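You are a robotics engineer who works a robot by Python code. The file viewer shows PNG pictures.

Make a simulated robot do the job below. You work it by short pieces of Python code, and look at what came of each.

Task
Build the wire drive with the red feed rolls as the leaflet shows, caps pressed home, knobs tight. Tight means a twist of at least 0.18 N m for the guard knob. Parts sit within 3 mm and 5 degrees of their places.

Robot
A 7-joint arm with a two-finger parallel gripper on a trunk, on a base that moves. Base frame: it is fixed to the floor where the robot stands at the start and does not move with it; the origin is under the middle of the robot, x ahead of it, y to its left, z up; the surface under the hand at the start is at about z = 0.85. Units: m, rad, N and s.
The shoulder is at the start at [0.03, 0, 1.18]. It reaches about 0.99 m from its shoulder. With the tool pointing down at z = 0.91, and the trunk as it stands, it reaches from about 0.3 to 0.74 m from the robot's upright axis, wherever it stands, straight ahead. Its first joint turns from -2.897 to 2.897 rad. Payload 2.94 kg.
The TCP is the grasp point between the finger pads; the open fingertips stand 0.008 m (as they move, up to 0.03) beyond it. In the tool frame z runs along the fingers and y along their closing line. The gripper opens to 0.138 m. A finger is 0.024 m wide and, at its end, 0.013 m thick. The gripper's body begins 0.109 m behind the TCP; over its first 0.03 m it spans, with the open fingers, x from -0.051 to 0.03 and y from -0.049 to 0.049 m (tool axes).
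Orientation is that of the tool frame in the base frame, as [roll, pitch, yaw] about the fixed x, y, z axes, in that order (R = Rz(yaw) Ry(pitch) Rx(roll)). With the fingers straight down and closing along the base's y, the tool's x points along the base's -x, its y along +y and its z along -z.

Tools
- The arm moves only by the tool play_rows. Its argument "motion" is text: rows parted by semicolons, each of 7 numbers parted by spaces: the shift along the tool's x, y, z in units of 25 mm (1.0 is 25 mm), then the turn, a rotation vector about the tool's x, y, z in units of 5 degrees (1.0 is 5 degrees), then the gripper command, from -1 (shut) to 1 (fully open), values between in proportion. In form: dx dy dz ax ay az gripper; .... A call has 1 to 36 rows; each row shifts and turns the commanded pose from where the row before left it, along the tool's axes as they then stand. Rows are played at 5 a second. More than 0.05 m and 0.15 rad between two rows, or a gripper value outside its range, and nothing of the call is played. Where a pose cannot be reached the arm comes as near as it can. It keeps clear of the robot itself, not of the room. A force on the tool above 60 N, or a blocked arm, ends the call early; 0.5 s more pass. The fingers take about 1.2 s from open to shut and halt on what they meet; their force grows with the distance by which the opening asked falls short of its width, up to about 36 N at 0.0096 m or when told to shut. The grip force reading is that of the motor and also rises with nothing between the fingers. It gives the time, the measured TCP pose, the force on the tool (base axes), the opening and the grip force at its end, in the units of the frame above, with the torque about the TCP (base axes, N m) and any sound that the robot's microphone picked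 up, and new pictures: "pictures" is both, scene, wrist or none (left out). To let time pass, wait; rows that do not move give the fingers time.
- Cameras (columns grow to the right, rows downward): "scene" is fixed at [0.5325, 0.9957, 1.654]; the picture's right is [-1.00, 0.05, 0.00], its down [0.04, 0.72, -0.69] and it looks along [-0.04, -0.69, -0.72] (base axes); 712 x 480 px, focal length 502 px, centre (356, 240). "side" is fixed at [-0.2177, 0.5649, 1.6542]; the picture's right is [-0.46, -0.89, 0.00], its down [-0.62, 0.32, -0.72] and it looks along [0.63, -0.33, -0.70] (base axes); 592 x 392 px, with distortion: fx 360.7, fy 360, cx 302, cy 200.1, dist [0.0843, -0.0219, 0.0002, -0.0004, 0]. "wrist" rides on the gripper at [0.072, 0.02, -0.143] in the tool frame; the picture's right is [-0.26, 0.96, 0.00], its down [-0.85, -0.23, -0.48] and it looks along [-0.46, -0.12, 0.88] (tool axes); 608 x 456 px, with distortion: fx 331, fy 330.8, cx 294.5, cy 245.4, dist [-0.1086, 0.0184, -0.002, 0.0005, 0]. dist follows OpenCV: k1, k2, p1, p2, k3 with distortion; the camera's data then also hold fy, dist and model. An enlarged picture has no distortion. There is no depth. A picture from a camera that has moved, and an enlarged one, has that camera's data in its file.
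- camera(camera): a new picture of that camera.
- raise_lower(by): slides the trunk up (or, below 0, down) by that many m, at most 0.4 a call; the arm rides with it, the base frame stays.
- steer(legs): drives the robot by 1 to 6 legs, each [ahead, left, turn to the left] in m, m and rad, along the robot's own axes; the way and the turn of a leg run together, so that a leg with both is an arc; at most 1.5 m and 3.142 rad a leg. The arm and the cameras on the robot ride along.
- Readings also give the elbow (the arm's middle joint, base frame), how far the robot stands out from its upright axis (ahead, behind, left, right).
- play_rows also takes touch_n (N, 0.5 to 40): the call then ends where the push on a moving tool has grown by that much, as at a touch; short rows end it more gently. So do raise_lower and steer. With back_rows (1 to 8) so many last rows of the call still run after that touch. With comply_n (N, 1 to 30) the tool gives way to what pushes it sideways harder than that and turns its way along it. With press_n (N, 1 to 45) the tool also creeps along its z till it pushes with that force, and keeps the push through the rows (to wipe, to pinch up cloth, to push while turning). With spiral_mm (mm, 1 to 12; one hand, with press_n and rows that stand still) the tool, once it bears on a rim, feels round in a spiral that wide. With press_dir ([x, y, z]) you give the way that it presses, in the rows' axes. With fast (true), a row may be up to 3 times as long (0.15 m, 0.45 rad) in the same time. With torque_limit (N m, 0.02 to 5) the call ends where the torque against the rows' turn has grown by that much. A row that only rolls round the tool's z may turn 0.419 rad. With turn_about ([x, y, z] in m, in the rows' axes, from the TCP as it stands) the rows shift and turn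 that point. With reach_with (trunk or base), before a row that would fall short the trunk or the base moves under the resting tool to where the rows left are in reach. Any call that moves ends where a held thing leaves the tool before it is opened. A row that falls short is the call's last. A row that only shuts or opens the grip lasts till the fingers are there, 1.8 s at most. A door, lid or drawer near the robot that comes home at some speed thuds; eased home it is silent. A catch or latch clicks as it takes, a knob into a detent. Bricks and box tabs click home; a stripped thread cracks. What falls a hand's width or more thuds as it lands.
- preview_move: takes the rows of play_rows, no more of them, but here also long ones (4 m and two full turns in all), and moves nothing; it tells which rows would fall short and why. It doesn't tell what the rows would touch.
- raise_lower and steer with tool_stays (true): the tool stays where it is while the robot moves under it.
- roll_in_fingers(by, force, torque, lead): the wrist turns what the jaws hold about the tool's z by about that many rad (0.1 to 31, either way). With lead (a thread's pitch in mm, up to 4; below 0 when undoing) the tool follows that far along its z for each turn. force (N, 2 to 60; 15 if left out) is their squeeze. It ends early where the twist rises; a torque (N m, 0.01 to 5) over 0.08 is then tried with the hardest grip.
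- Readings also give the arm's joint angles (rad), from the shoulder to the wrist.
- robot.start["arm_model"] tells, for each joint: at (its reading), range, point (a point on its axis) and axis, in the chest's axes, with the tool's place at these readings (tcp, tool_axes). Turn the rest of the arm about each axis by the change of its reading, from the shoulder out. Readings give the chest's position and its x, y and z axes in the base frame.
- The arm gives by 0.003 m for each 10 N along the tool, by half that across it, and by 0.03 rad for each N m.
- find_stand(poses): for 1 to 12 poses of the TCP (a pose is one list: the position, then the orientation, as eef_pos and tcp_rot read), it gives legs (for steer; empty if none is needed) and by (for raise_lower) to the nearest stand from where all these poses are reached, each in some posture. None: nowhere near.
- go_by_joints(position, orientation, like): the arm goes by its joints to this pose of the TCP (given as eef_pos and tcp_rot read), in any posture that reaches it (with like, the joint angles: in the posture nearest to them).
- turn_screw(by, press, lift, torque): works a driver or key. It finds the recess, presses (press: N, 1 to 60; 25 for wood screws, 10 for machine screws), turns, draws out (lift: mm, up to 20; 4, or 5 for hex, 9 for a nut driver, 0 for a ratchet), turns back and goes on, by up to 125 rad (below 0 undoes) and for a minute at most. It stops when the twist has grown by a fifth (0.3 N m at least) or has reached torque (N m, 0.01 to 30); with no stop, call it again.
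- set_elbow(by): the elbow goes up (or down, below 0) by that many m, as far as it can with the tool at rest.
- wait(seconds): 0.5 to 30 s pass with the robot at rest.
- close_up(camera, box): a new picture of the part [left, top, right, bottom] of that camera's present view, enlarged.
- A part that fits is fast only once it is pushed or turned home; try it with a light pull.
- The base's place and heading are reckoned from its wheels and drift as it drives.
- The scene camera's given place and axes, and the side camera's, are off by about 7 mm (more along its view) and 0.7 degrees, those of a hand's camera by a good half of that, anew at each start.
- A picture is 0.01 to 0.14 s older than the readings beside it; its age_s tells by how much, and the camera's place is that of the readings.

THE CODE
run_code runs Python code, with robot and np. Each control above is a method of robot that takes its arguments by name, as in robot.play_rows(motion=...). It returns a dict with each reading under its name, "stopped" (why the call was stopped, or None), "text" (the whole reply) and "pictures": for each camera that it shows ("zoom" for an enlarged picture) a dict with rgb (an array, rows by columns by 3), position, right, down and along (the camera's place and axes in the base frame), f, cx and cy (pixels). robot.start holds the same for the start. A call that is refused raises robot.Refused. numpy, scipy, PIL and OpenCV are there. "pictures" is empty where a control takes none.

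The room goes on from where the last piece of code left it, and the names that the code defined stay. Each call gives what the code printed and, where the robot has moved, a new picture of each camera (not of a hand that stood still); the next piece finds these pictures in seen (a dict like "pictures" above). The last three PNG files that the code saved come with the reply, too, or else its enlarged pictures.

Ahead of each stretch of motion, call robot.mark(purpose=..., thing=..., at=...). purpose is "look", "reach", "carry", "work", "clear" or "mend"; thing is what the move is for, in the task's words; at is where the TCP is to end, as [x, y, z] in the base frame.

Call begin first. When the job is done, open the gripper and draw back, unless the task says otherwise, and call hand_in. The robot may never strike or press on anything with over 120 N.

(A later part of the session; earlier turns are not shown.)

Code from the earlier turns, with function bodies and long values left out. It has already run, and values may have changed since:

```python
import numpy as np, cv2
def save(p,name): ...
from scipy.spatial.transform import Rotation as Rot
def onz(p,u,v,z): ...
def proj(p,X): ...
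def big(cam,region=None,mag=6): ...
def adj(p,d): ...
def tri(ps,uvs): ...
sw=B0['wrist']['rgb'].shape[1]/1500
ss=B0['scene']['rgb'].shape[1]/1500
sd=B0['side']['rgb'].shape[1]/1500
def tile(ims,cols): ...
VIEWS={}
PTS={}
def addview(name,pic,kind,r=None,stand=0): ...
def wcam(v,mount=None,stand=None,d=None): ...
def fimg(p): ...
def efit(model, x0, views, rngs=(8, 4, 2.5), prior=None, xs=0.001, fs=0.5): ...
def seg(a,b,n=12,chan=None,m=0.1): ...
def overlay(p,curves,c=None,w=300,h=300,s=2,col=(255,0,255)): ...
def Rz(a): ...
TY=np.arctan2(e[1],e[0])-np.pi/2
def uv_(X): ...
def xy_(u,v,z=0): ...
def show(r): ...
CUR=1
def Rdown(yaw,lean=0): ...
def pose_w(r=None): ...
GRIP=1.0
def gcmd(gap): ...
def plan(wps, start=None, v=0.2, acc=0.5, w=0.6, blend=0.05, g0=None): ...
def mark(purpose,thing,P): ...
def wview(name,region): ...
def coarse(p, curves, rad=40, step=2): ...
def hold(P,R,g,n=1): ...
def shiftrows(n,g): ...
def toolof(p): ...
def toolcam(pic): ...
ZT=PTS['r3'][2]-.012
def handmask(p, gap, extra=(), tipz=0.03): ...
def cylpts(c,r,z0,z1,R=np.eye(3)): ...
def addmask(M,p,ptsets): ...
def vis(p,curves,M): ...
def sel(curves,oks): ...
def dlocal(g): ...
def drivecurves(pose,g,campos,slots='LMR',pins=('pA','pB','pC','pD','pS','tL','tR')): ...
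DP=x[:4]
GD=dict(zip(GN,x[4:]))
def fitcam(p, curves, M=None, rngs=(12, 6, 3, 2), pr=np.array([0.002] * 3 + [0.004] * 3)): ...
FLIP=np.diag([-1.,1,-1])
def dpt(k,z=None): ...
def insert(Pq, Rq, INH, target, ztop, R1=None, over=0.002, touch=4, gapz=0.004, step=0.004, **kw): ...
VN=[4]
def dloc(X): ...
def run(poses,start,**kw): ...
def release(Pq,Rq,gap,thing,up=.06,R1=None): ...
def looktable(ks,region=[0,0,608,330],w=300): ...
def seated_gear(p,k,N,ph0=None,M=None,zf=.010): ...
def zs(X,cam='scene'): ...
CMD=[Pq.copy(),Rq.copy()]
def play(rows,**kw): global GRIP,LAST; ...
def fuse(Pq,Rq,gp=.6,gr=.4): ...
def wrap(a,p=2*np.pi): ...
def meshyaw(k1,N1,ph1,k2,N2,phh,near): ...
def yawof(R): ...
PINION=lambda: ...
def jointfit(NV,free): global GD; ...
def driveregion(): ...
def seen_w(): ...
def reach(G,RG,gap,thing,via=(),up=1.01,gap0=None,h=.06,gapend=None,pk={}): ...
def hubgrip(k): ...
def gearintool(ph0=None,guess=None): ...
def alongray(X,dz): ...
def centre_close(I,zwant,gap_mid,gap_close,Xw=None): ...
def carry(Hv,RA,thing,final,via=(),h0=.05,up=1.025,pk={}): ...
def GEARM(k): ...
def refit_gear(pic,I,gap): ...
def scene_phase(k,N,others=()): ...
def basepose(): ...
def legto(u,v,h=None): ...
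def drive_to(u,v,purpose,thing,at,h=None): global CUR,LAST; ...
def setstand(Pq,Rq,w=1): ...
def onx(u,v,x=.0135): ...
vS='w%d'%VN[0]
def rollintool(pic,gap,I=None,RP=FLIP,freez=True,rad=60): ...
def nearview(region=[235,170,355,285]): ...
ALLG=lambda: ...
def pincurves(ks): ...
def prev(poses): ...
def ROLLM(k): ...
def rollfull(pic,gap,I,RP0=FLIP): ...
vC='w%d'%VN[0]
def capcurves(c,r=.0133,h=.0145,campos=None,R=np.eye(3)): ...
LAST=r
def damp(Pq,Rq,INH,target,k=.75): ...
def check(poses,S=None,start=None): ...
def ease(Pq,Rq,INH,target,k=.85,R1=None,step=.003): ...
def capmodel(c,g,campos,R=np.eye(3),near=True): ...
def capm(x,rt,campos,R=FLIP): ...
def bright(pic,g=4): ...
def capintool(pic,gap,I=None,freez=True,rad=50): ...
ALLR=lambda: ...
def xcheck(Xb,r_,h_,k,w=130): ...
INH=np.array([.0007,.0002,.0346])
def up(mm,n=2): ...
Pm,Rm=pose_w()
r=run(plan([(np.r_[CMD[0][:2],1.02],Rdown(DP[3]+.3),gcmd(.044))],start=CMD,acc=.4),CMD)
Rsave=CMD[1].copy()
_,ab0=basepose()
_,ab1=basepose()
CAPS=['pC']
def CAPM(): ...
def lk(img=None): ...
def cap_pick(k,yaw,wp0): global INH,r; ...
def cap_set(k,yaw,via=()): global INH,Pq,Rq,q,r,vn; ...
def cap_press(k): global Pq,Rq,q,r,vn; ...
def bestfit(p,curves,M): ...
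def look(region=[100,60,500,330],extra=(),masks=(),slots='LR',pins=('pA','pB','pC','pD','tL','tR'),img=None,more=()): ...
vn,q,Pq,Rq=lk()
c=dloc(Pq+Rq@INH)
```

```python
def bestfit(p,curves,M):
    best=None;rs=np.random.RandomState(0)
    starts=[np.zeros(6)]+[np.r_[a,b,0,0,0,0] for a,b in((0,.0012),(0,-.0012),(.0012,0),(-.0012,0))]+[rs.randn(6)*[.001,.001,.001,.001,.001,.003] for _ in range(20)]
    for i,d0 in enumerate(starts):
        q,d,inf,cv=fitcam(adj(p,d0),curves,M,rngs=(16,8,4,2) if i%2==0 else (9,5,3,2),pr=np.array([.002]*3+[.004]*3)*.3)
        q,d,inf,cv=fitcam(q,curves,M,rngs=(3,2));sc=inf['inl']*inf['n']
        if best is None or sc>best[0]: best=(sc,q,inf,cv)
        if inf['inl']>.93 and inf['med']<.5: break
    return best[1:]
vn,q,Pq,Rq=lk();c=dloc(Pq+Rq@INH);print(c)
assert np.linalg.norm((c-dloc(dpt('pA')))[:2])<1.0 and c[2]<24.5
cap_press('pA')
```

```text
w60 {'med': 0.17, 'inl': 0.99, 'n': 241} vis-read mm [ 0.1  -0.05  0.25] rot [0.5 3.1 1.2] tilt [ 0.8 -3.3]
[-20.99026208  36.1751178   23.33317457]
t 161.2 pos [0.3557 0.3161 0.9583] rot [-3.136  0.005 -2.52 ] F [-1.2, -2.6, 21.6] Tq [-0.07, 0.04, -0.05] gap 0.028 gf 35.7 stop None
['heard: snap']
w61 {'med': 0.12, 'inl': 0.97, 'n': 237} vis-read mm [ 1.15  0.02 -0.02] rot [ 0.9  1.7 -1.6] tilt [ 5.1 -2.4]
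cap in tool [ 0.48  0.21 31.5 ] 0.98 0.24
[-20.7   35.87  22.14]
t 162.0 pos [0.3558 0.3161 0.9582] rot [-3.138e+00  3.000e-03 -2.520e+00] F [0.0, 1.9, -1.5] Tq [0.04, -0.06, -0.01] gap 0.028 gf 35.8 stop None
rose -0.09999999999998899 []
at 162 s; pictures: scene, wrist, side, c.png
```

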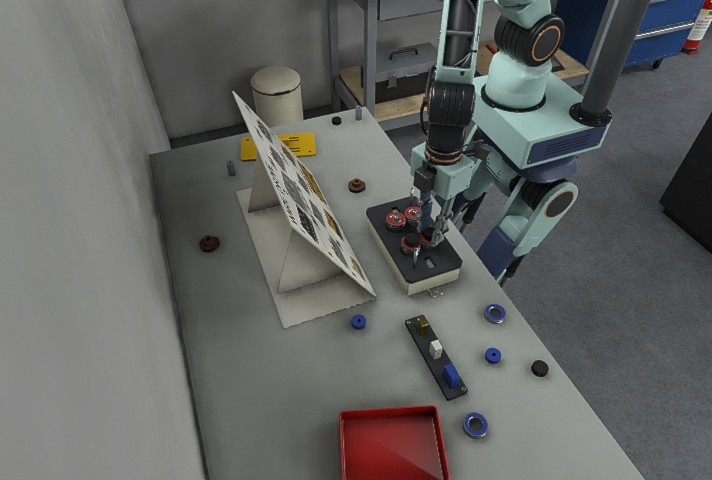

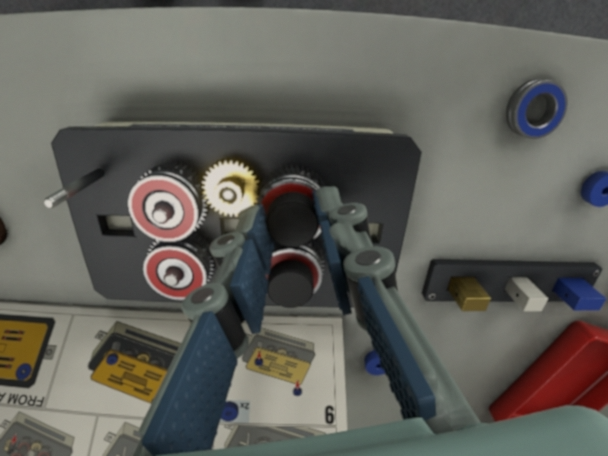

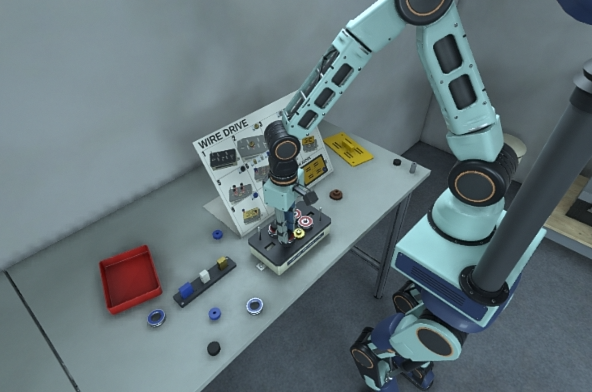

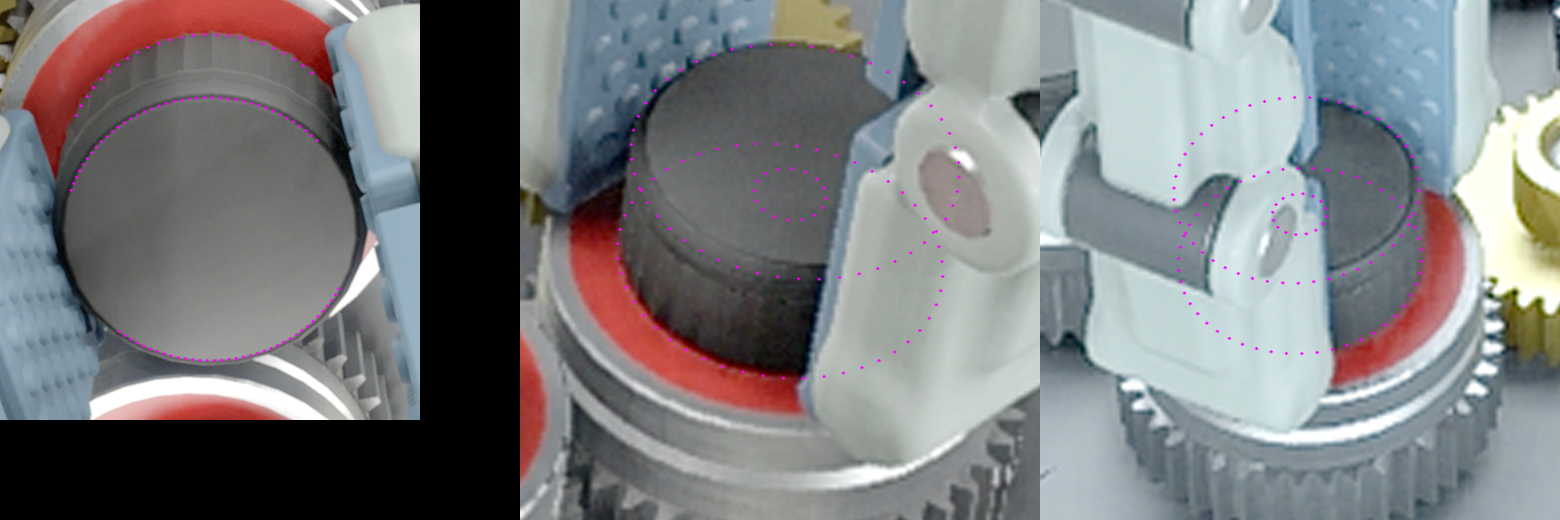

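```python
r=up(1.0,1);show(r);assert r['force'][2]<-2.5
def cap_release():
    r=release(CMD[0],CMD[1],.040,'cap');show(r);Pm,Rm=pose_w();fuse(Pm,Rm,gp=1,gr=.2)
def cap_press(k):
    global r,vn,q,Pq,Rq
    mark('work','cap',Pq-[0,0,.0013])
    r=play(shiftrows(5,GRIP),press_n=22);show(r);heard=[l for l in r['text'].split('\n') if 'heard' in l];print(heard)
    vn,q,Pq,Rq=lk();x,inf,im=capintool(VIEWS[vn]['pic'],LAST['finger_gap'],INH,rad=0);c=dloc(Pq+Rq@x);print(c.round(2))
    save(tile([im]+xcheck(Pq+Rq@x,.0136,.012,k),3),'c.png');assert heard and 'snap' in heard[0]
    z0=r['eef_pos'][2];r=up(r['force'][2]*.37+1.5,3);show(r);print('rose',(r['eef_pos'][2]-z0)*1000,[l for l in r['text'].split('\n') if 'heard' in l])
    CMD[0]=pose_w()[0];CAPS.append(k)
cap_release()
cap_pick('c4',TY+.45,[(np.r_[CMD[0][:2],1.02],CMD[1],gcmd(.042))])
c=cap_set('pD',DP[3]+.2)
assert np.linalg.norm((c-dloc(dpt('pD')))[:2])<1.0 and c[2]<24.5
cap_press('pD')
```

```text
t 162.4 pos [0.3558 0.3162 0.9582] rot [-3.137e+00  1.000e-03 -2.524e+00] F [1.8, -0.2, -6.3] Tq [0.07, -0.06, -0.03] gap 0.028 gf 35.4 stop None
t 163.4 pos [0.3559 0.3162 0.9583] rot [-3.135e+00  1.000e-03 -2.524e+00] F [-0.3, 0.1, 1.0] Tq [0.01, 0.0, -0.04] gap 0.0398 gf 0.1 stop None
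actual-cmd [ 0.1  0.1 -0.9] [-3.9 -4.2 -1.9]
rows 14 clear: hand-leaflet 0.135 at [0.44  0.18  0.962] forearm-leaflet 0.266 wall 0.457 reach 0.417..0.609 elbow out 0.148
t 166.7 pos [0.1968 0.579  0.8844] rot [ 3.141e+00 -1.000e-03 -2.368e+00] F [-0.7, -0.3, 0.6] Tq [0.03, -0.03, -0.02] gap 0.0427 gf 0.1 stop None
 rows 14 err mm [ 0.68 -2.04  1.11] rot err [-0.3  1.1  1.8] elbow [0.325 0.179 1.332] J [-0.805, 1.054, 0.559, 1.292, -0.595, 0.962, 1.018]
cap in tool [ 0.27  1.85 34.93] 0.93 0.24
actual-cmd [ 1.5  -1.12  0.93] [-0.3  1.1  1.8]
t 167.4 pos [0.196  0.5819 0.8843] rot [ 3.141e+00 -1.000e-03 -2.368e+00] F [0.0, 0.3, 0.2] Tq [-0.03, -0.03, 0.01] gap 0.0277 gf 35.4 stop None
cap in tool [ 0.11  0.23 34.42] 0.91 0.21
rows 17 clear: hand-leaflet 0.109 at [0.482 0.108 0.974] forearm-leaflet 0.236 wall 0.415 reach 0.418..0.611 elbow out 0.148
t 171.2 pos [0.4169 0.2611 0.9752] rot [-3.138e+00 -3.000e-03 -2.627e+00] F [-0.1, 0.4, 0.1] Tq [0.0, 0.01, -0.03] gap 0.0277 gf 35.0 stop None
 rows 18 err mm [-1.69  0.19  0.76] rot err [-4.6  0.8 -4.4] elbow [ 0.291 -0.056  1.492] J [0.042, 0.45, 0.574, 2.084, -0.374, 0.71, 0.576]
w64 {'med': 0.34, 'inl': 0.95, 'n': 308} vis-read mm [-0.16  0.09  0.17] rot [0.6 2.6 0.3] tilt [-4.5 -2.7]
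actual-cmd [-1.85  0.28  0.93] [-4.   3.3 -4.1]
stand [ 0.0017 -0.0034  0.0129]
cap in tool [ 0.1   0.24 34.47] 0.9 0.23
[ 19.01 -34.93  36.3 ] [ 20.81 -35.71  22.  ]
t 172.0 pos [0.4196 0.2615 0.9708] rot [-3.140e+00 -3.000e-03 -2.627e+00] F [0.2, 0.4, -1.0] Tq [0.03, -0.01, -0.02] gap 0.0277 gf 34.9 stop None
w65 {'med': 0.35, 'inl': 0.95, 'n': 309} vis-read mm [-0.8  -0.56  0.05] rot [-0.6  1.7  0.1] tilt [-4.4 -2.2]
[ 20.85 -35.73  31.78]
t 174.2 pos [0.4187 0.2609 0.963 ] rot [-3.140e+00 -3.000e-03 -2.627e+00] F [-0.2, -0.3, 0.1] Tq [0.01, 0.02, 0.01] gap 0.0277 gf 34.5 stop stopped in row 7: the force on the tool changed by as much as was asked; the commanded pose now lies on the row's line, as far along as the tool got
went down 7.8 of 9.8 mm to seat
w66 {'med': 0.36, 'inl': 0.95, 'n': 309} vis-read mm [ 0.54  0.24 -0.57] rot [-0.5  1.6  0.2] tilt [-4.3 -2.1]
cap in tool [ 0.15  0.24 34.31] 0.94 0.2
[ 21.29 -35.69  23.49]
t 175.4 pos [0.4207 0.261  0.9611] rot [-3.137  0.004 -2.624] F [-1.6, -2.3, 21.5] Tq [-0.06, 0.05, 0.04] gap 0.0277 gf 35.2 stop None
['heard: snap']
w67 {'med': 0.37, 'inl': 0.95, 'n': 306} vis-read mm [-1.8  -0.16 -0.14] rot [-0.   4.7 -2. ] tilt [ 0.3 -2.2]
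cap in tool [ 0.06  0.2  34.25] 0.98 0.21
[ 21.13 -35.87  22.08]
t 176.1 pos [0.4209 0.261  0.961 ] rot [-3.140e+00 -3.000e-03 -2.625e+00] F [-2.0, 0.2, -2.5] Tq [0.02, 0.02, 0.03] gap 0.0277 gf 34.5 stop None
rose -0.09999999999998899 []
at 176 s; pictures: scene, wrist, side, a.png, b.png, c.png
```

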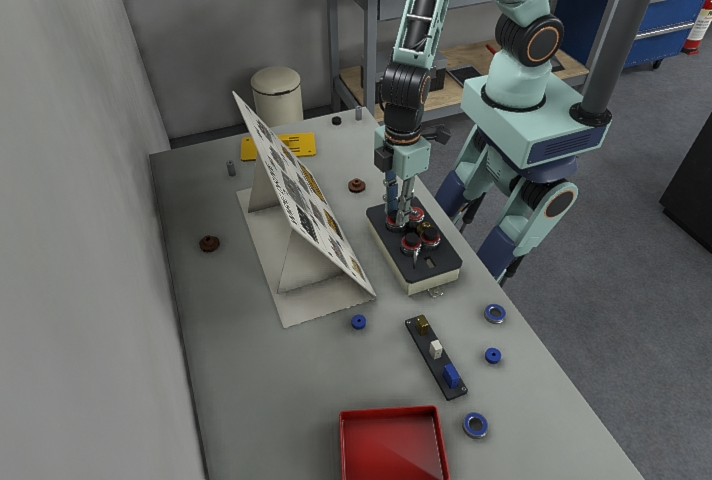

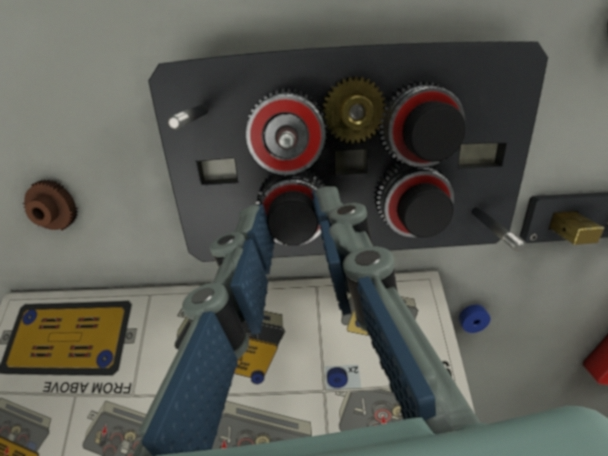

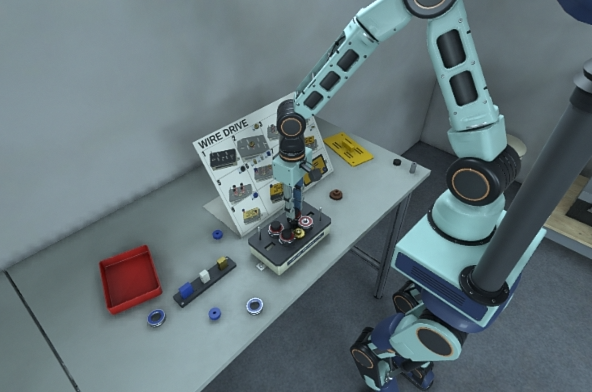

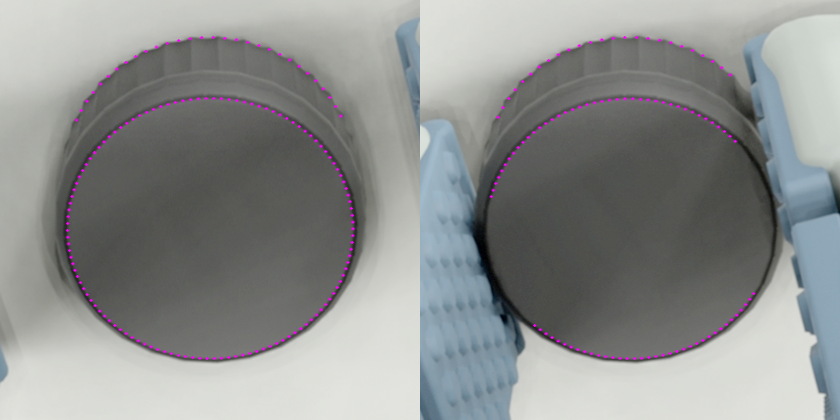

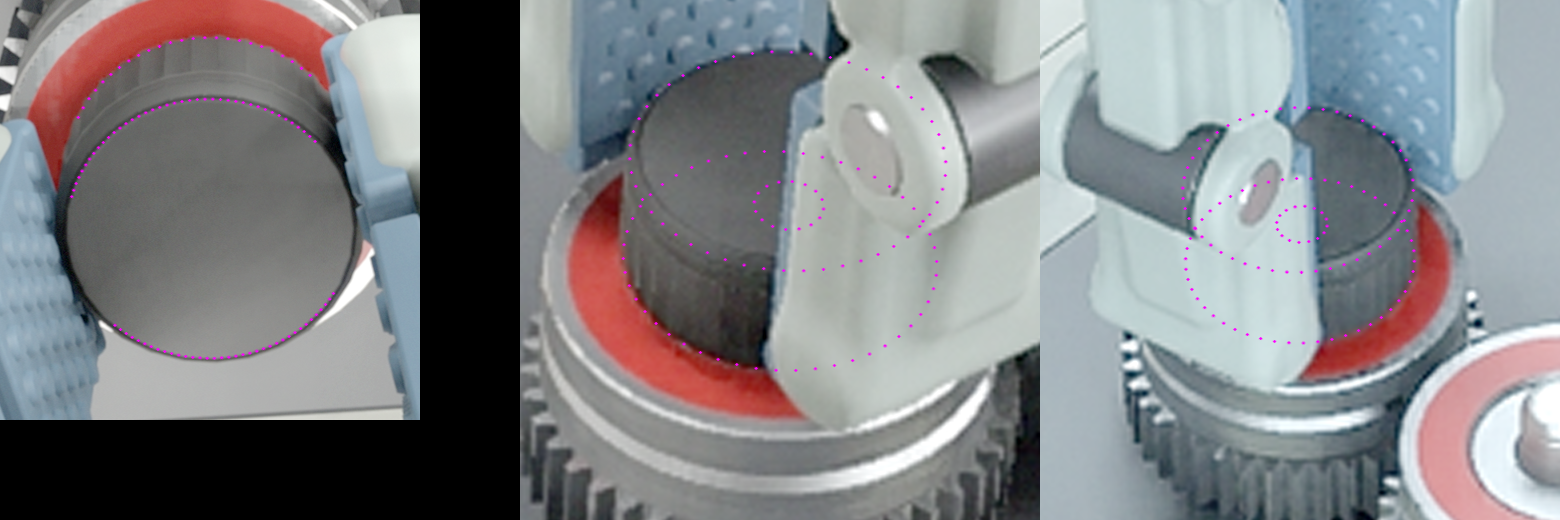

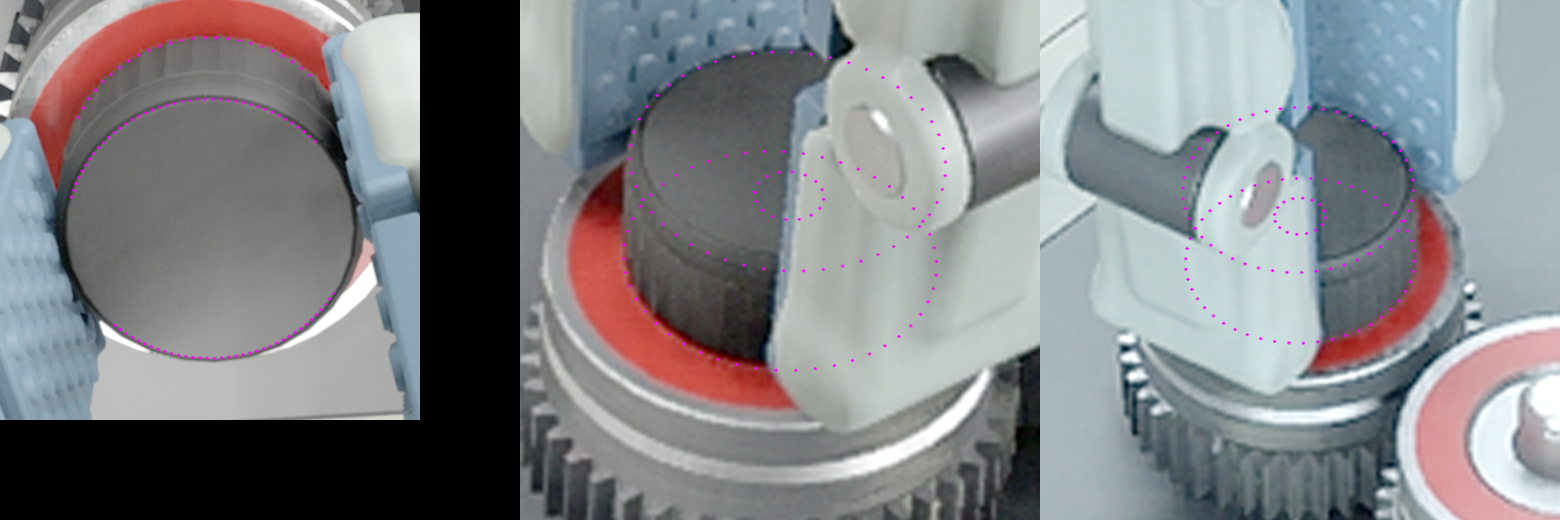

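```python
vv=[wcam(VIEWS['scene0']),wcam(VIEWS['side0'])]
m=lambda x,i:capmodel(np.r_[x[:2],ZT],(.01364,0,.0137,.01185),vv[i]['position'],near=False)
x,inf=efit(m,PTS['c1'][:2],vv,rngs=(6,3,2));print(uv_(np.r_[x,0]),inf['inl']);PTS['c1'][:2]=x
cap_release()
cap_pick('c1',TY-.25,[(np.r_[CMD[0][:2],1.02],CMD[1],gcmd(.042)),(xy_(.48,-.13,1.01),Rdown(TY),gcmd(.044))])
c=cap_set('pB',DP[3]+.25,via=[(xy_(.47,-.12,1.012),Rdown(TY),None)])
assert np.linalg.norm((c-dloc(dpt('pB')))[:2])<1.0 and c[2]<24.5
cap_press('pB')
```

```text
[ 0.43759157 -0.37691755  0.        ] 1.0
t 176.7 pos [0.421  0.2616 0.9625] rot [-3.140e+00 -3.000e-03 -2.625e+00] F [0.1, 0.1, 0.5] Tq [0.0, 0.03, 0.03] gap 0.0404 gf 0.1 stop None
actual-cmd [0.09 0.6  1.5 ] [-1.9  1.  -1.3]
rows 19 clear: hand-leaflet 0.102 at [0.484 0.108 0.966] forearm-leaflet 0.230 wall 0.413 reach 0.386..0.454 elbow out 0.116
t 180.9 pos [ 0.525  -0.2139  0.8822] rot [ 3.14e+00  2.00e-03 -3.07e+00] F [1.1, -1.1, 1.2] Tq [-0.02, 0.0, 0.04] gap 0.0425 gf 0.1 stop None
 rows 19 err mm [-5.09 -0.73 -1.09] rot err [ 1.8 -1.9 -0.1] elbow [ 0.26  -0.265  1.438] J [0.925, 0.675, 0.206, 1.97, -0.258, 0.518, -0.295]
cap in tool [-5.45  0.28 33.31] 0.92 0.34
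Traceback (most recent call last):
  File "code84", line 6, in <module>
    cap_pick('c1',TY-.25,[(np.r_[CMD[0][:2],1.02],CMD[1],gcmd(.042)),(xy_(.48,-.13,1.01),Rdown(TY),gcmd(.044))])
    ~~~~~~~~^^^^^^^^^^^^^^^^^^^^^^^^^^^^^^^^^^^^^^^^^^^^^^^^^^^^^^^^^^^^^^^^^^^^^^^^^^^^^^^^^^^^^^^^^^^^^^^^^^^^
  File "code80", line 10, in cap_pick
    x,inf,im=capintool(nearview(),LAST['finger_gap'],I=[0,0,.034]);save(im,'a.png');assert inf['inl']>.7 and np.abs(x-[0,0,.034]).max()<.005
                                                                                           ^^^^^^^^^^^^^^^^^^^^^^^^^^^^^^^^^^^^^^^^^^^^^^^^^
AssertionError
at 181 s; pictures: scene, wrist, side, a.png
```

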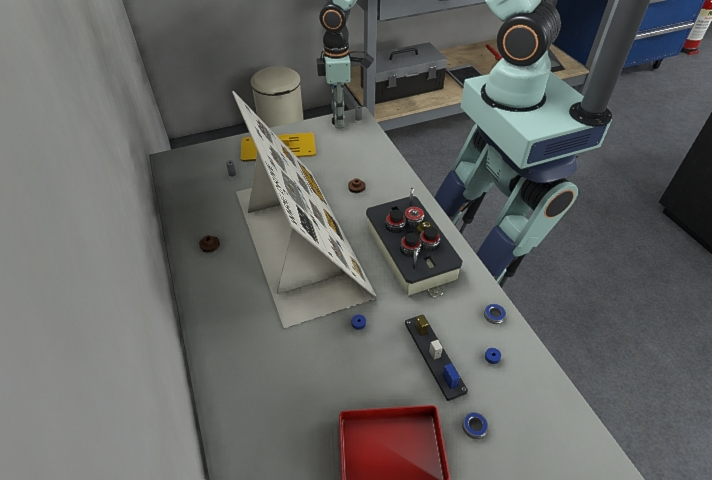

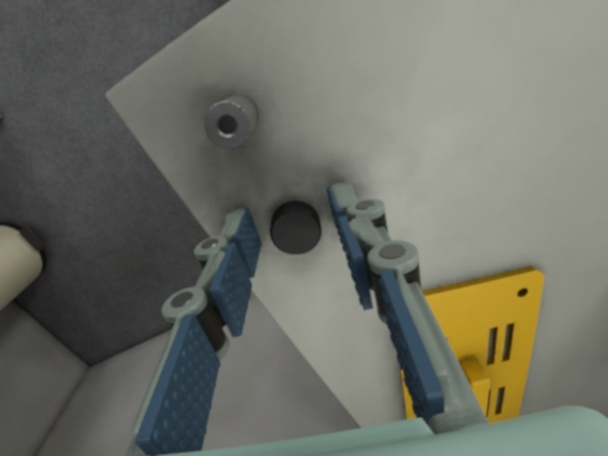

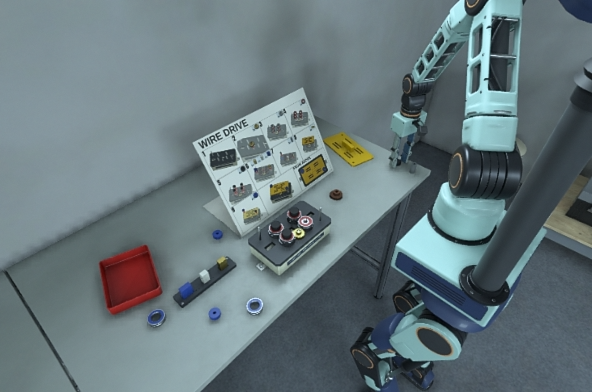

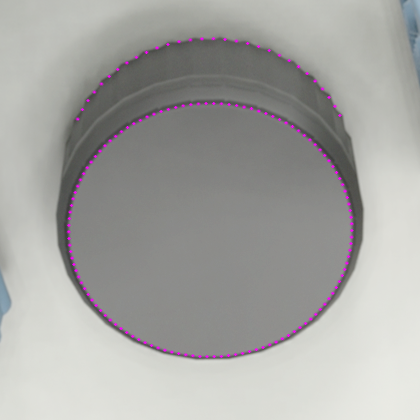

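```python
x,inf,im=capintool(nearview(),LAST['finger_gap'],I=[-.005,0,.0335])
Pq=np.r_[PTS['c1'][:2],ZT]-pose_w()[1]@x;setstand(Pq,pose_w()[1],.7)
W2=big('wrist',[180,70,290,170]);fimg(W2);addview('ws2',W2,'wrist',LAST,CUR)
centre_close(x,.0338,.034,.0165,np.r_[PTS['c1'][:2],ZT]);assert .025<LAST['finger_gap']<.029
x,inf,im2=capintool(nearview(),LAST['finger_gap']);INH=x.copy();assert inf['inl']>.7
c=cap_set('pB',DP[3]+.25,via=[(xy_(.47,-.12,1.012),Rdown(TY),None)])
assert np.linalg.norm((c-dloc(dpt('pB')))[:2])<1.0 and c[2]<24.5
cap_press('pB')
```

```text
cap in tool [-5.44  0.28 33.3 ] 0.92 0.33
stand [ 0.0016 -0.0033  0.0128]
actual-cmd [-5.4  -0.74 -0.7 ] [ 1.8 -1.9 -0.2]
t 181.7 pos [ 0.532  -0.2152  0.8814] rot [ 3.14e+00  2.00e-03 -3.07e+00] F [0.1, -0.3, -0.6] Tq [0.0, 0.01, -0.01] gap 0.028 gf 35.5 stop None
cap in tool [ 0.78  0.28 33.04] 0.91 0.25
rows 19 clear: hand-leaflet 0.141 at [0.441 0.108 0.973] forearm-leaflet 0.266 wall 0.433 reach 0.366..0.458 elbow out 0.100
t 186.1 pos [0.3846 0.247  0.9736] rot [ 3.139e+00 -3.000e-03 -2.574e+00] F [0.1, 0.4, -0.4] Tq [0.0, -0.01, 0.0] gap 0.028 gf 35.5 stop None
 rows 20 err mm [ 4.86 -1.07  0.54] rot err [ 0.5  3.9 -1.4] elbow [ 0.271 -0.056  1.504] J [0.047, 0.384, 0.595, 2.197, -0.346, 0.651, 0.539]
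w71 {'med': 0.21, 'inl': 0.86, 'n': 256} vis-read mm [-0.73  0.34  0.23] rot [2.6 1.1 0.1] tilt [-3.8  4.6]
actual-cmd [ 4.13 -0.73  0.77] [ 3.1  5.1 -1.3]
stand [ 0.0015 -0.0033  0.0128]
cap in tool [ 0.76  0.28 33.07] 0.89 0.26
[-17.26 -37.6   36.15] [-20.81 -35.71  22.  ]
t 187.0 pos [0.3792 0.2474 0.9682] rot [ 3.138e+00 -2.000e-03 -2.574e+00] F [-0.4, 0.1, -0.8] Tq [0.04, -0.02, 0.02] gap 0.028 gf 35.5 stop None
w72 {'med': 0.17, 'inl': 0.96, 'n': 244} vis-read mm [0.94 0.72 0.21] rot [0.4 1.9 0.1] tilt [-4.5  4. ]
[-20.72 -35.6   30.73]
t 188.9 pos [0.38   0.2483 0.9608] rot [ 3.138e+00 -2.000e-03 -2.574e+00] F [0.7, -0.5, 0.4] Tq [0.0, -0.03, 0.01] gap 0.028 gf 35.3 stop stopped in row 6: the force on the tool changed by as much as was asked; the commanded pose now lies on the row's line, as far along as the tool got
went down 7.4 of 8.7 mm to seat
w73 {'med': 0.14, 'inl': 0.96, 'n': 239} vis-read mm [-0.29 -0.25  0.42] rot [0.8 1.3 0.1] tilt [-3.8  4.2]
cap in tool [ 0.78  0.28 32.96] 0.97 0.2
[-21.14 -35.52  23.63]
t 190.2 pos [0.3792 0.2484 0.9606] rot [ 3.140e+00  2.000e-03 -2.575e+00] F [1.4, -3.3, 22.2] Tq [-0.06, -0.01, 0.0] gap 0.028 gf 36.0 stop None
['heard: snap']
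w74 {'med': 0.18, 'inl': 0.96, 'n': 237} vis-read mm [ 0.68 -0.57 -0.63] rot [0.9 0.8 0.5] tilt [1.1 3.2]
cap in tool [ 0.71  0.25 33.06] 0.98 0.21
[-20.82 -35.83  22.28]
t 190.9 pos [0.3793 0.2485 0.9606] rot [-3.140e+00 -1.000e-03 -2.573e+00] F [3.0, -2.0, -3.9] Tq [-0.08, -0.1, -0.02] gap 0.028 gf 35.8 stop None
rose 0.0 []
at 191 s; pictures: scene, wrist, side, b.png, c.png
```

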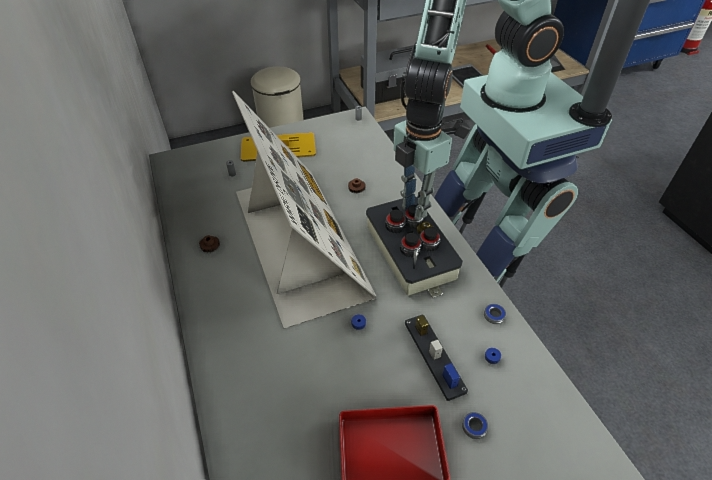

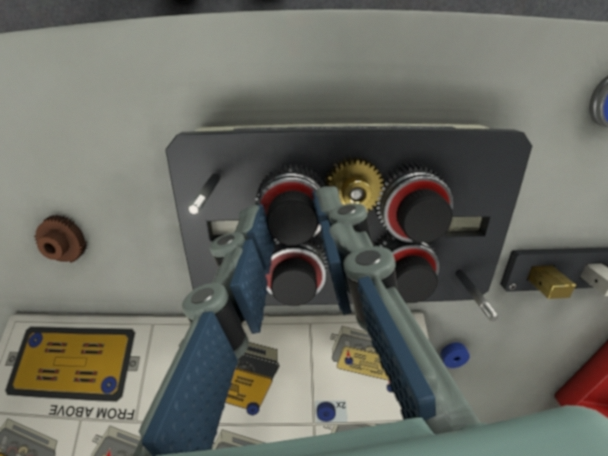

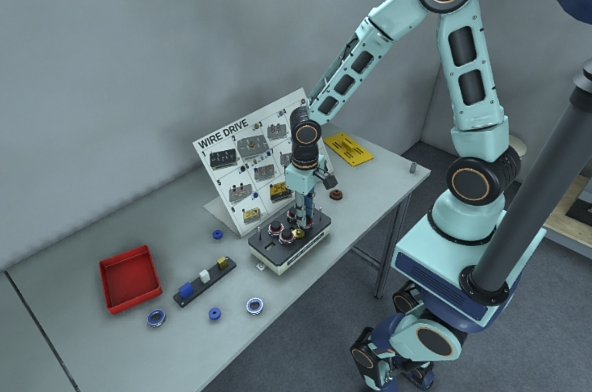

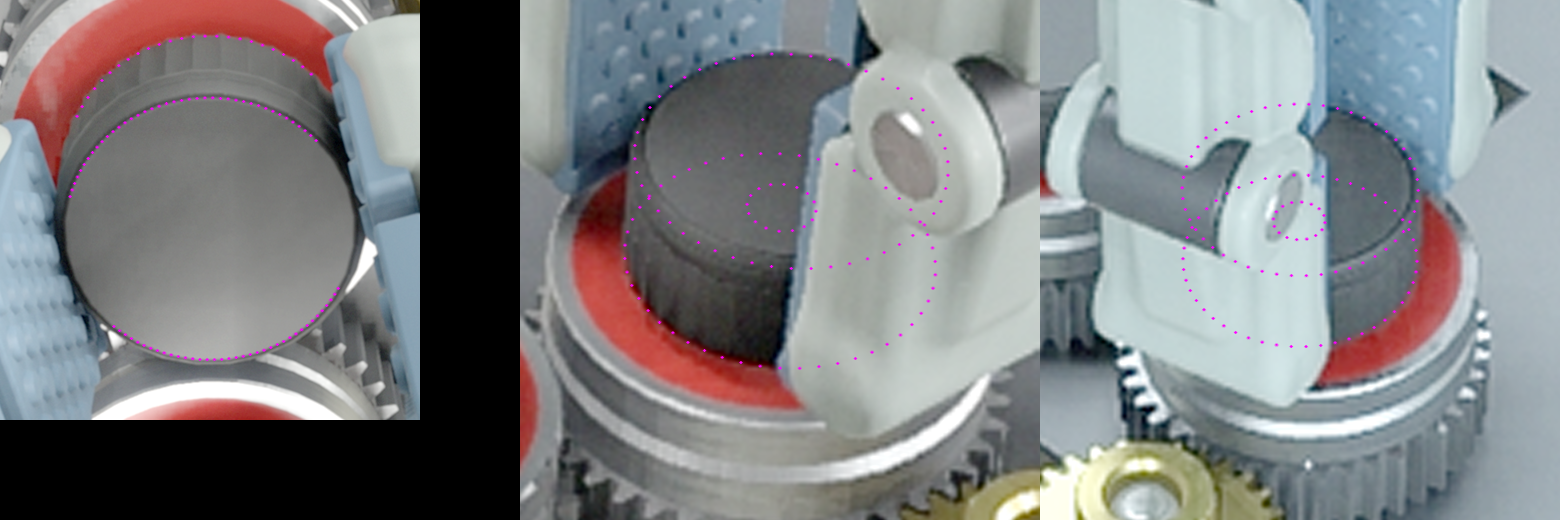

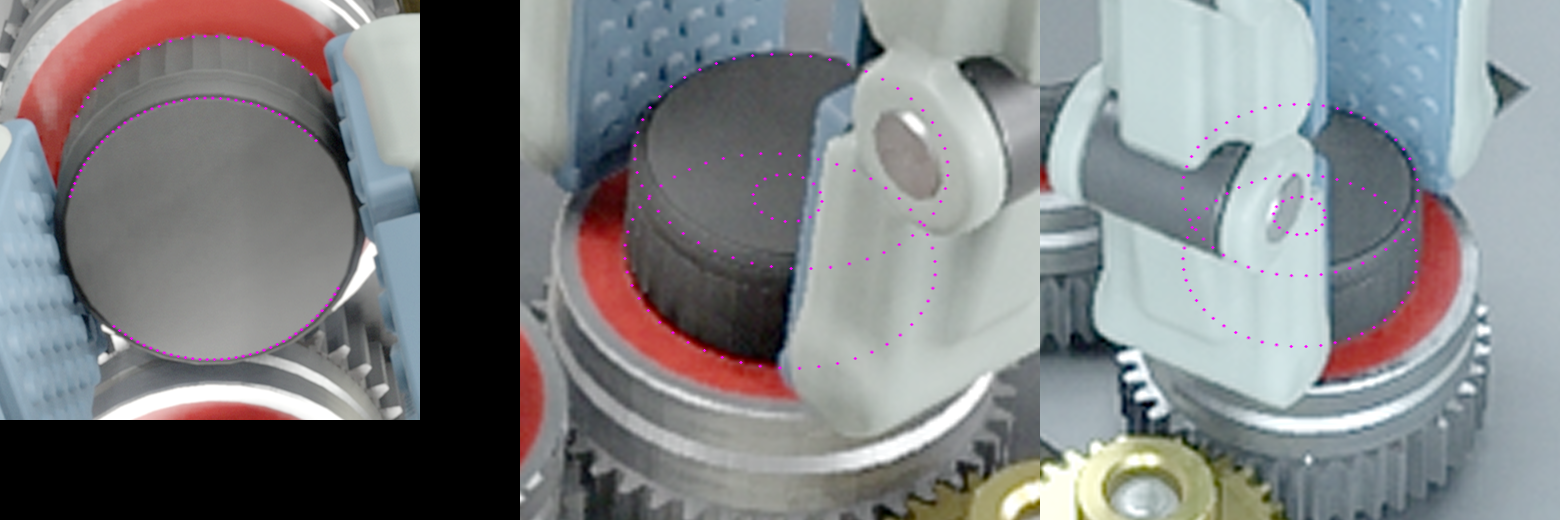

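```python
vs=[wcam(VIEWS[n]) for n in('scene0','side0','wrist0','w1')]
tops={'gb':[(962,820),(542,712),(1003,432),(654,948)],'gw':[(1011,903),(472,766),(1079,381),(829,900)],'gu':[(1063,990),(394,823),(1160,332),(1008,854)]}
def boxcurves(c,yaw,hx,hy,campos,R=None,vert=.012,chan=None):
    R=Rz(yaw) if R is None else R;c=np.array(c);L=lambda a,b,z=0:c+R@np.array([a,b,z]);qq=[(hx,hy),(-hx,hy),(-hx,-hy),(hx,-hy)]
    out=[seg(L(*qq[i]),L(*qq[(i+1)%4]),n=16,m=.15,chan=chan) for i in range(4)]
    return out
GU={};ims=[]
for (k,uv),hy in zip(tops.items(),(.011,.009,.014)):
    X=tri(vs,[np.array(a)*s_ for a,s_ in zip(uv,(ss,sd,sw,1))])
    m=lambda x,i:boxcurves(x[:3],x[3],x[4],x[5],None)
    x,inf=efit(m,np.r_[X,TY+.175,.007,hy],vs,rngs=(5,3,2));GU[k]=x
    print(k,uv_(x[:3]).round(4),'top over table %.1f'%((x[2]-ZT)*1000),'yaw-TY %.3f'%(x[3]-TY),(x[4:]*2000).round(2),inf['inl'])
    ims+=[overlay(p,m(x,0),x[:3]-[0,0,.012],190,190,2) for p in vs]
save(tile(ims,4),'a.png');print((PTS['rs1'][2]-ZT)*1000,(DP[2]-ZT)*1000)
```

```text
gb [0.5311 0.3335 0.8887] top over table 39.4 yaw-TY -0.004 [13.56 21.38] 0.81640625
gw [0.5313 0.3885 0.8889] top over table 39.6 yaw-TY 0.006 [13.84 17.81] 0.98046875
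gu [0.5314 0.4435 0.8889] top over table 39.6 yaw-TY 0.006 [13.76 27.69] 0.82421875
10.788837038492204 55.33633940433991
at 191 s; pictures: a.png
```

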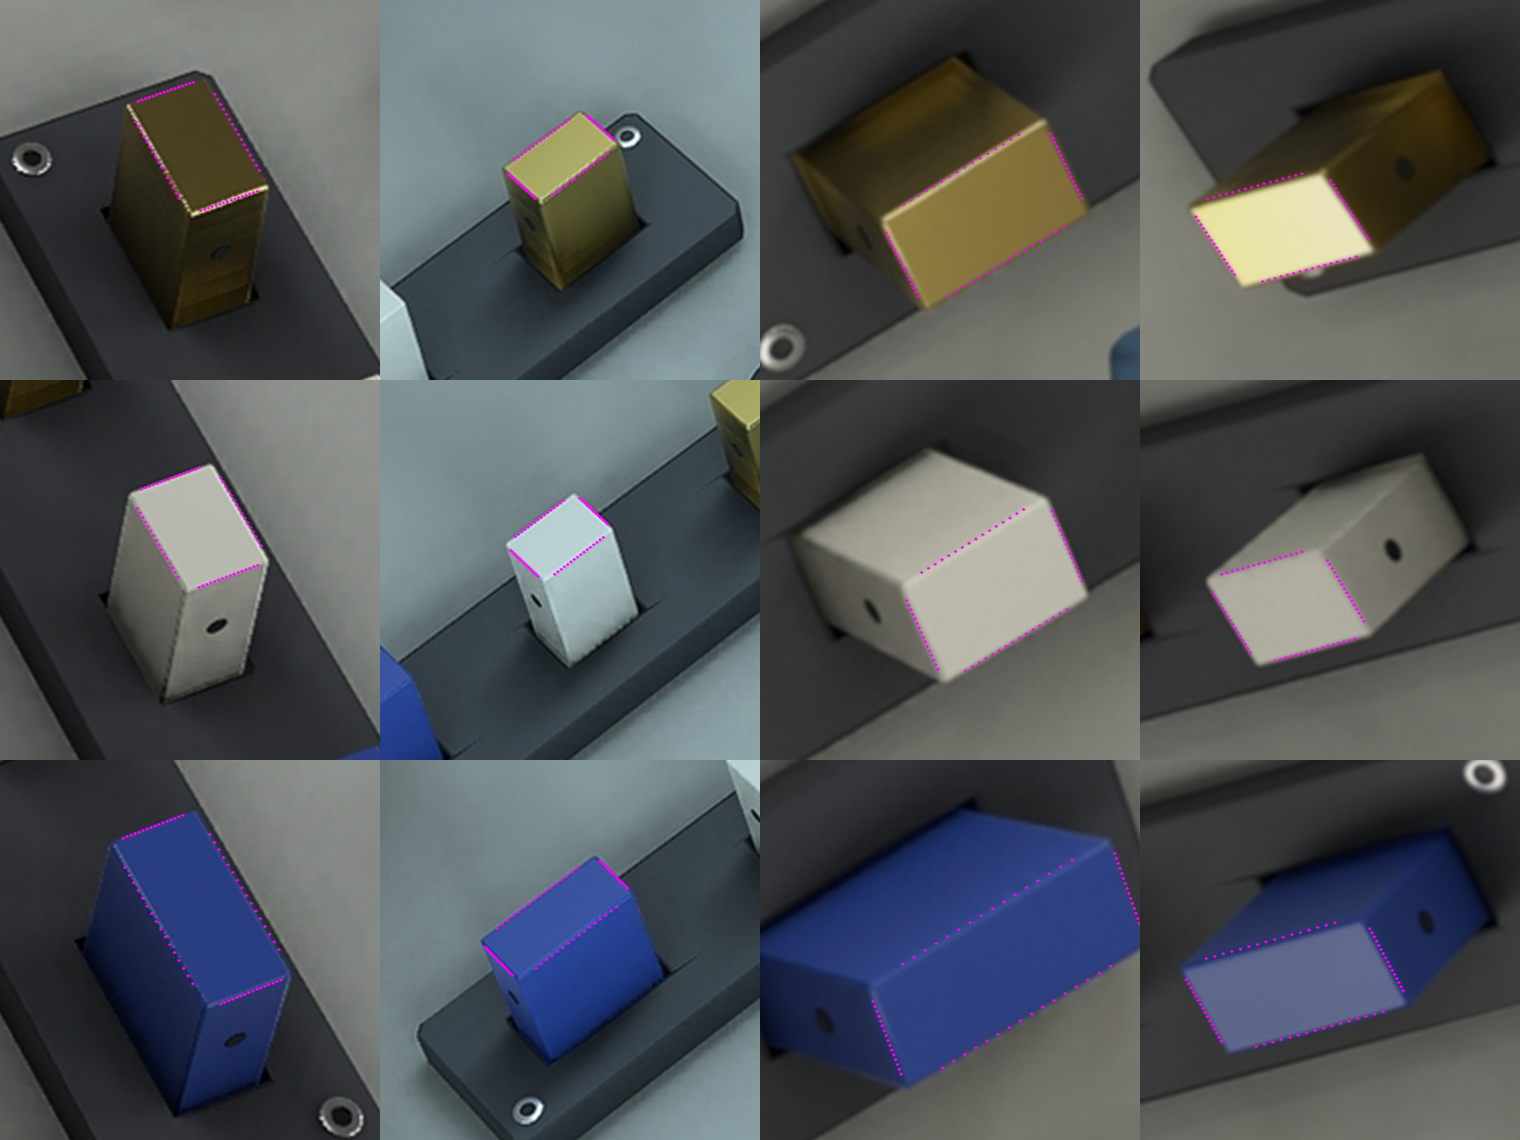

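```python
cap_release()
CMD[1]=Rz(-.006)@CMD[1]
HL={'gb':.011,'gw':.009,'gu':.014};HG=.0396
def guidem(x,hl,bottom=True):
    R=Rot.from_rotvec(x[3:6]).as_matrix()@FLIP;c=np.array(x[:3]);L=lambda a,b,z:c+R@np.array([a,b,z]);h=.00695;hl=hl-.00005
    qq=[(hl,h),(-hl,h),(-hl,-h),(hl,-h)];out=[seg(L(*qq[i],HG),L(*qq[(i+1)%4],HG),n=24,m=.12) for i in range(4)]
    z0=.002 if bottom else .012
    out+=[seg(L(-hl,s_*h,z0),L(-hl,s_*h,HG-.001),n=30,m=.02) for s_ in(-1,1)]
    if bottom: out.append(seg(L(-hl,-h,0),L(-hl,h,0),n=24,m=.12))
    return out
def guideintool(pic,gap,k,x0,bottom=True,rad=50,pr=None):
    q=toolcam(bright(pic) if k!='gw' else pic);M=handmask(pic,gap+.002);x0=np.array(x0,float);m0=lambda x:guidem(x,HL[k],bottom)
    if rad:
        d=coarse(q,sel(m0(x0),vis(q,m0(x0),M)),rad);top=x0[:3]-[0,0,HG];x0[:3]=onz(q,*(proj(q,top)+d),top[2])+[0,0,HG]
    oks=vis(q,m0(x0),M);x,inf=efit(lambda x,i:sel(m0(x),oks),x0,[q],rngs=(8,4,2.5),prior=np.array([.003,.003,.0005,.003,.003,.03]) if pr is None else pr)
    print('guide in tool',(x*1000).round(2),round(inf['inl'],2),round(inf['med'],2));return x,inf,overlay(q,sel(m0(x),oks),x[:3]-[0,0,.028],w=560,h=560,s=1)
def guide_reach(k,depth):
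    global r
    RG=Rdown(TY+np.pi/2);G=np.r_[GU[k][:2],GU[k][2]-depth+.030]
    wp=[(np.r_[CMD[0][:2],1.02],CMD[1],GRIP),(np.r_[G[:2],1.0],RG,gcmd(.036)),(G,RG,gcmd(.032))]
    poses=plan(wp,start=CMD,acc=.35,w=.7);c=check(poses);prev(poses);assert c[0]>.025 and c[5]>.06
    mark('reach','wire guide',G);r=run(poses,CMD);assert not r['stopped']
guide_reach('gb',.010)
VN[0]+=1;vn='w%d'%VN[0];p=wview(vn,[200,80,400,330]);pic=VIEWS[vn]['pic']
Pm,Rm=pose_w();I=Rm.T@(GU['gb'][:3]-[0,0,HG]-Pm);print(I)
x,inf,im=guideintool(pic,LAST['finger_gap'],'gb',np.r_[I,0,0,0],bottom=False);save(cv2.resize(im,None,fx=1.6,fy=1.6),'a.png')
```

```text
t 191.9 pos [0.3793 0.2486 0.9607] rot [-3.140e+00 -1.000e-03 -2.573e+00] F [-0.3, -0.4, -0.4] Tq [-0.05, 0.0, -0.02] gap 0.04 gf 0.1 stop None
actual-cmd [-0.   0.1  0.1] [-2.7 -1.3 -0.1]
rows 17 clear: hand-leaflet 0.085 at [0.513 0.288 1.004] forearm-leaflet 0.185 wall 0.371 reach 0.379..0.583 elbow out 0.124
every row is in reach
t 195.7 pos [0.3949 0.4915 0.909 ] rot [ 3.139  0.004 -1.246] F [-0.8, 0.4, 0.1] Tq [0.0, -0.01, 0.0] gap 0.033 gf 0.1 stop None
 rows 17 err mm [0.48 1.26 0.28] rot err [2.9 3.8 3. ] elbow [0.406 0.055 1.348] J [-0.311, 1.019, 0.747, 1.417, -0.752, 1.002, -0.351]
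[0.00127332 0.00071533 0.0598786 ]
guide in tool [-1.44 -0.28 65.33  6.93 -0.43 33.29] 0.69 0.58
at 196 s; pictures: scene, wrist, side, a.png
```

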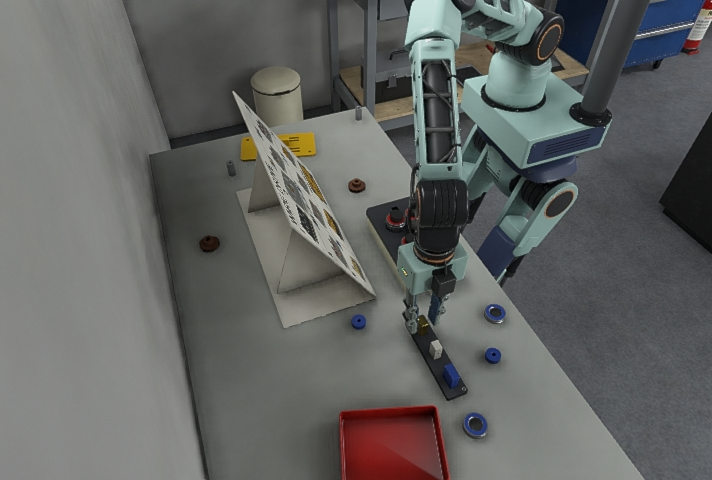

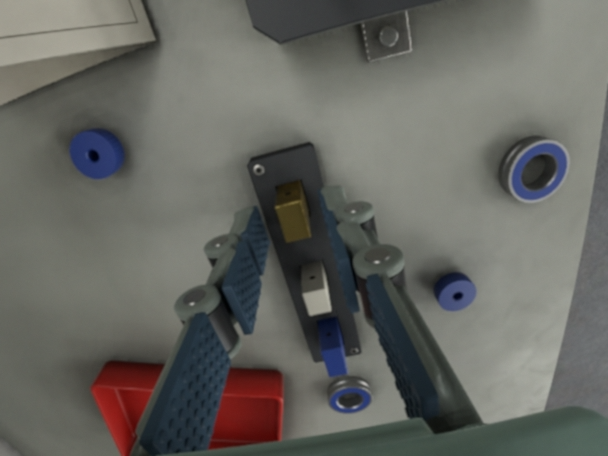

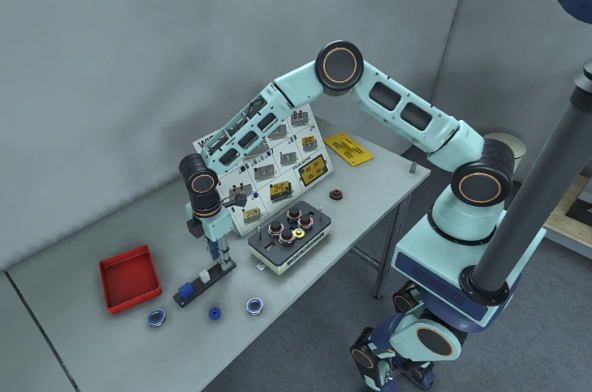

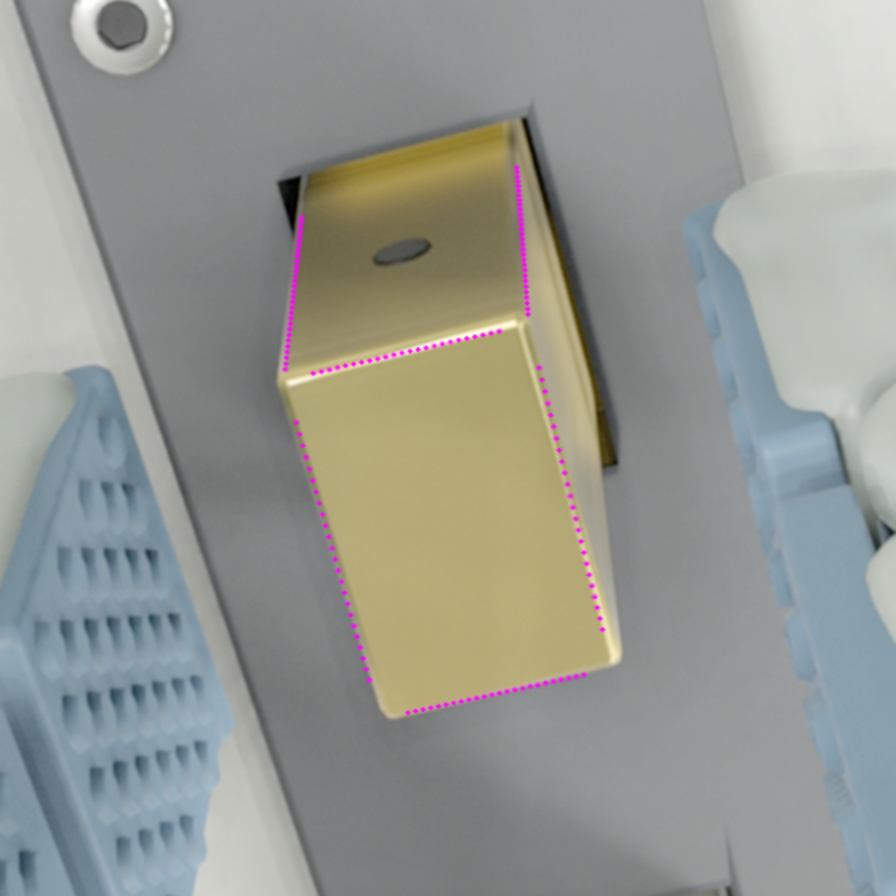

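```python
import inspect
Wg=big('wrist',[150,130,450,360]);fimg(Wg)
Pm,Rm=pose_w();exp_=Rm.T@(np.r_[GU['gb'][:2],GU['gb'][2]-HG]-Pm);print(exp_*1000,Pm,CMD[0])
x,inf,im=guideintool(Wg,LAST['finger_gap'],'gb',np.r_[exp_,0,0,0],bottom=False,rad=50,pr=np.array([.003,.003,1e-6,.001,.001,.03]))
save(cv2.resize(im,None,fx=1.5,fy=1.5),'a.png');save(robot.camera(camera='wrist')['pictures']['wrist']['rgb'],'b.png')
```

```text
[ 1.27331796  0.7153312  59.87860284] [0.39263    0.49070053 0.909     ] [0.39215103 0.48943672 0.90871884]
guide in tool [  2.64   1.43  59.88 -17.87  42.17   9.93] 0.62 0.67
at 196 s; pictures: a.png, b.png
```

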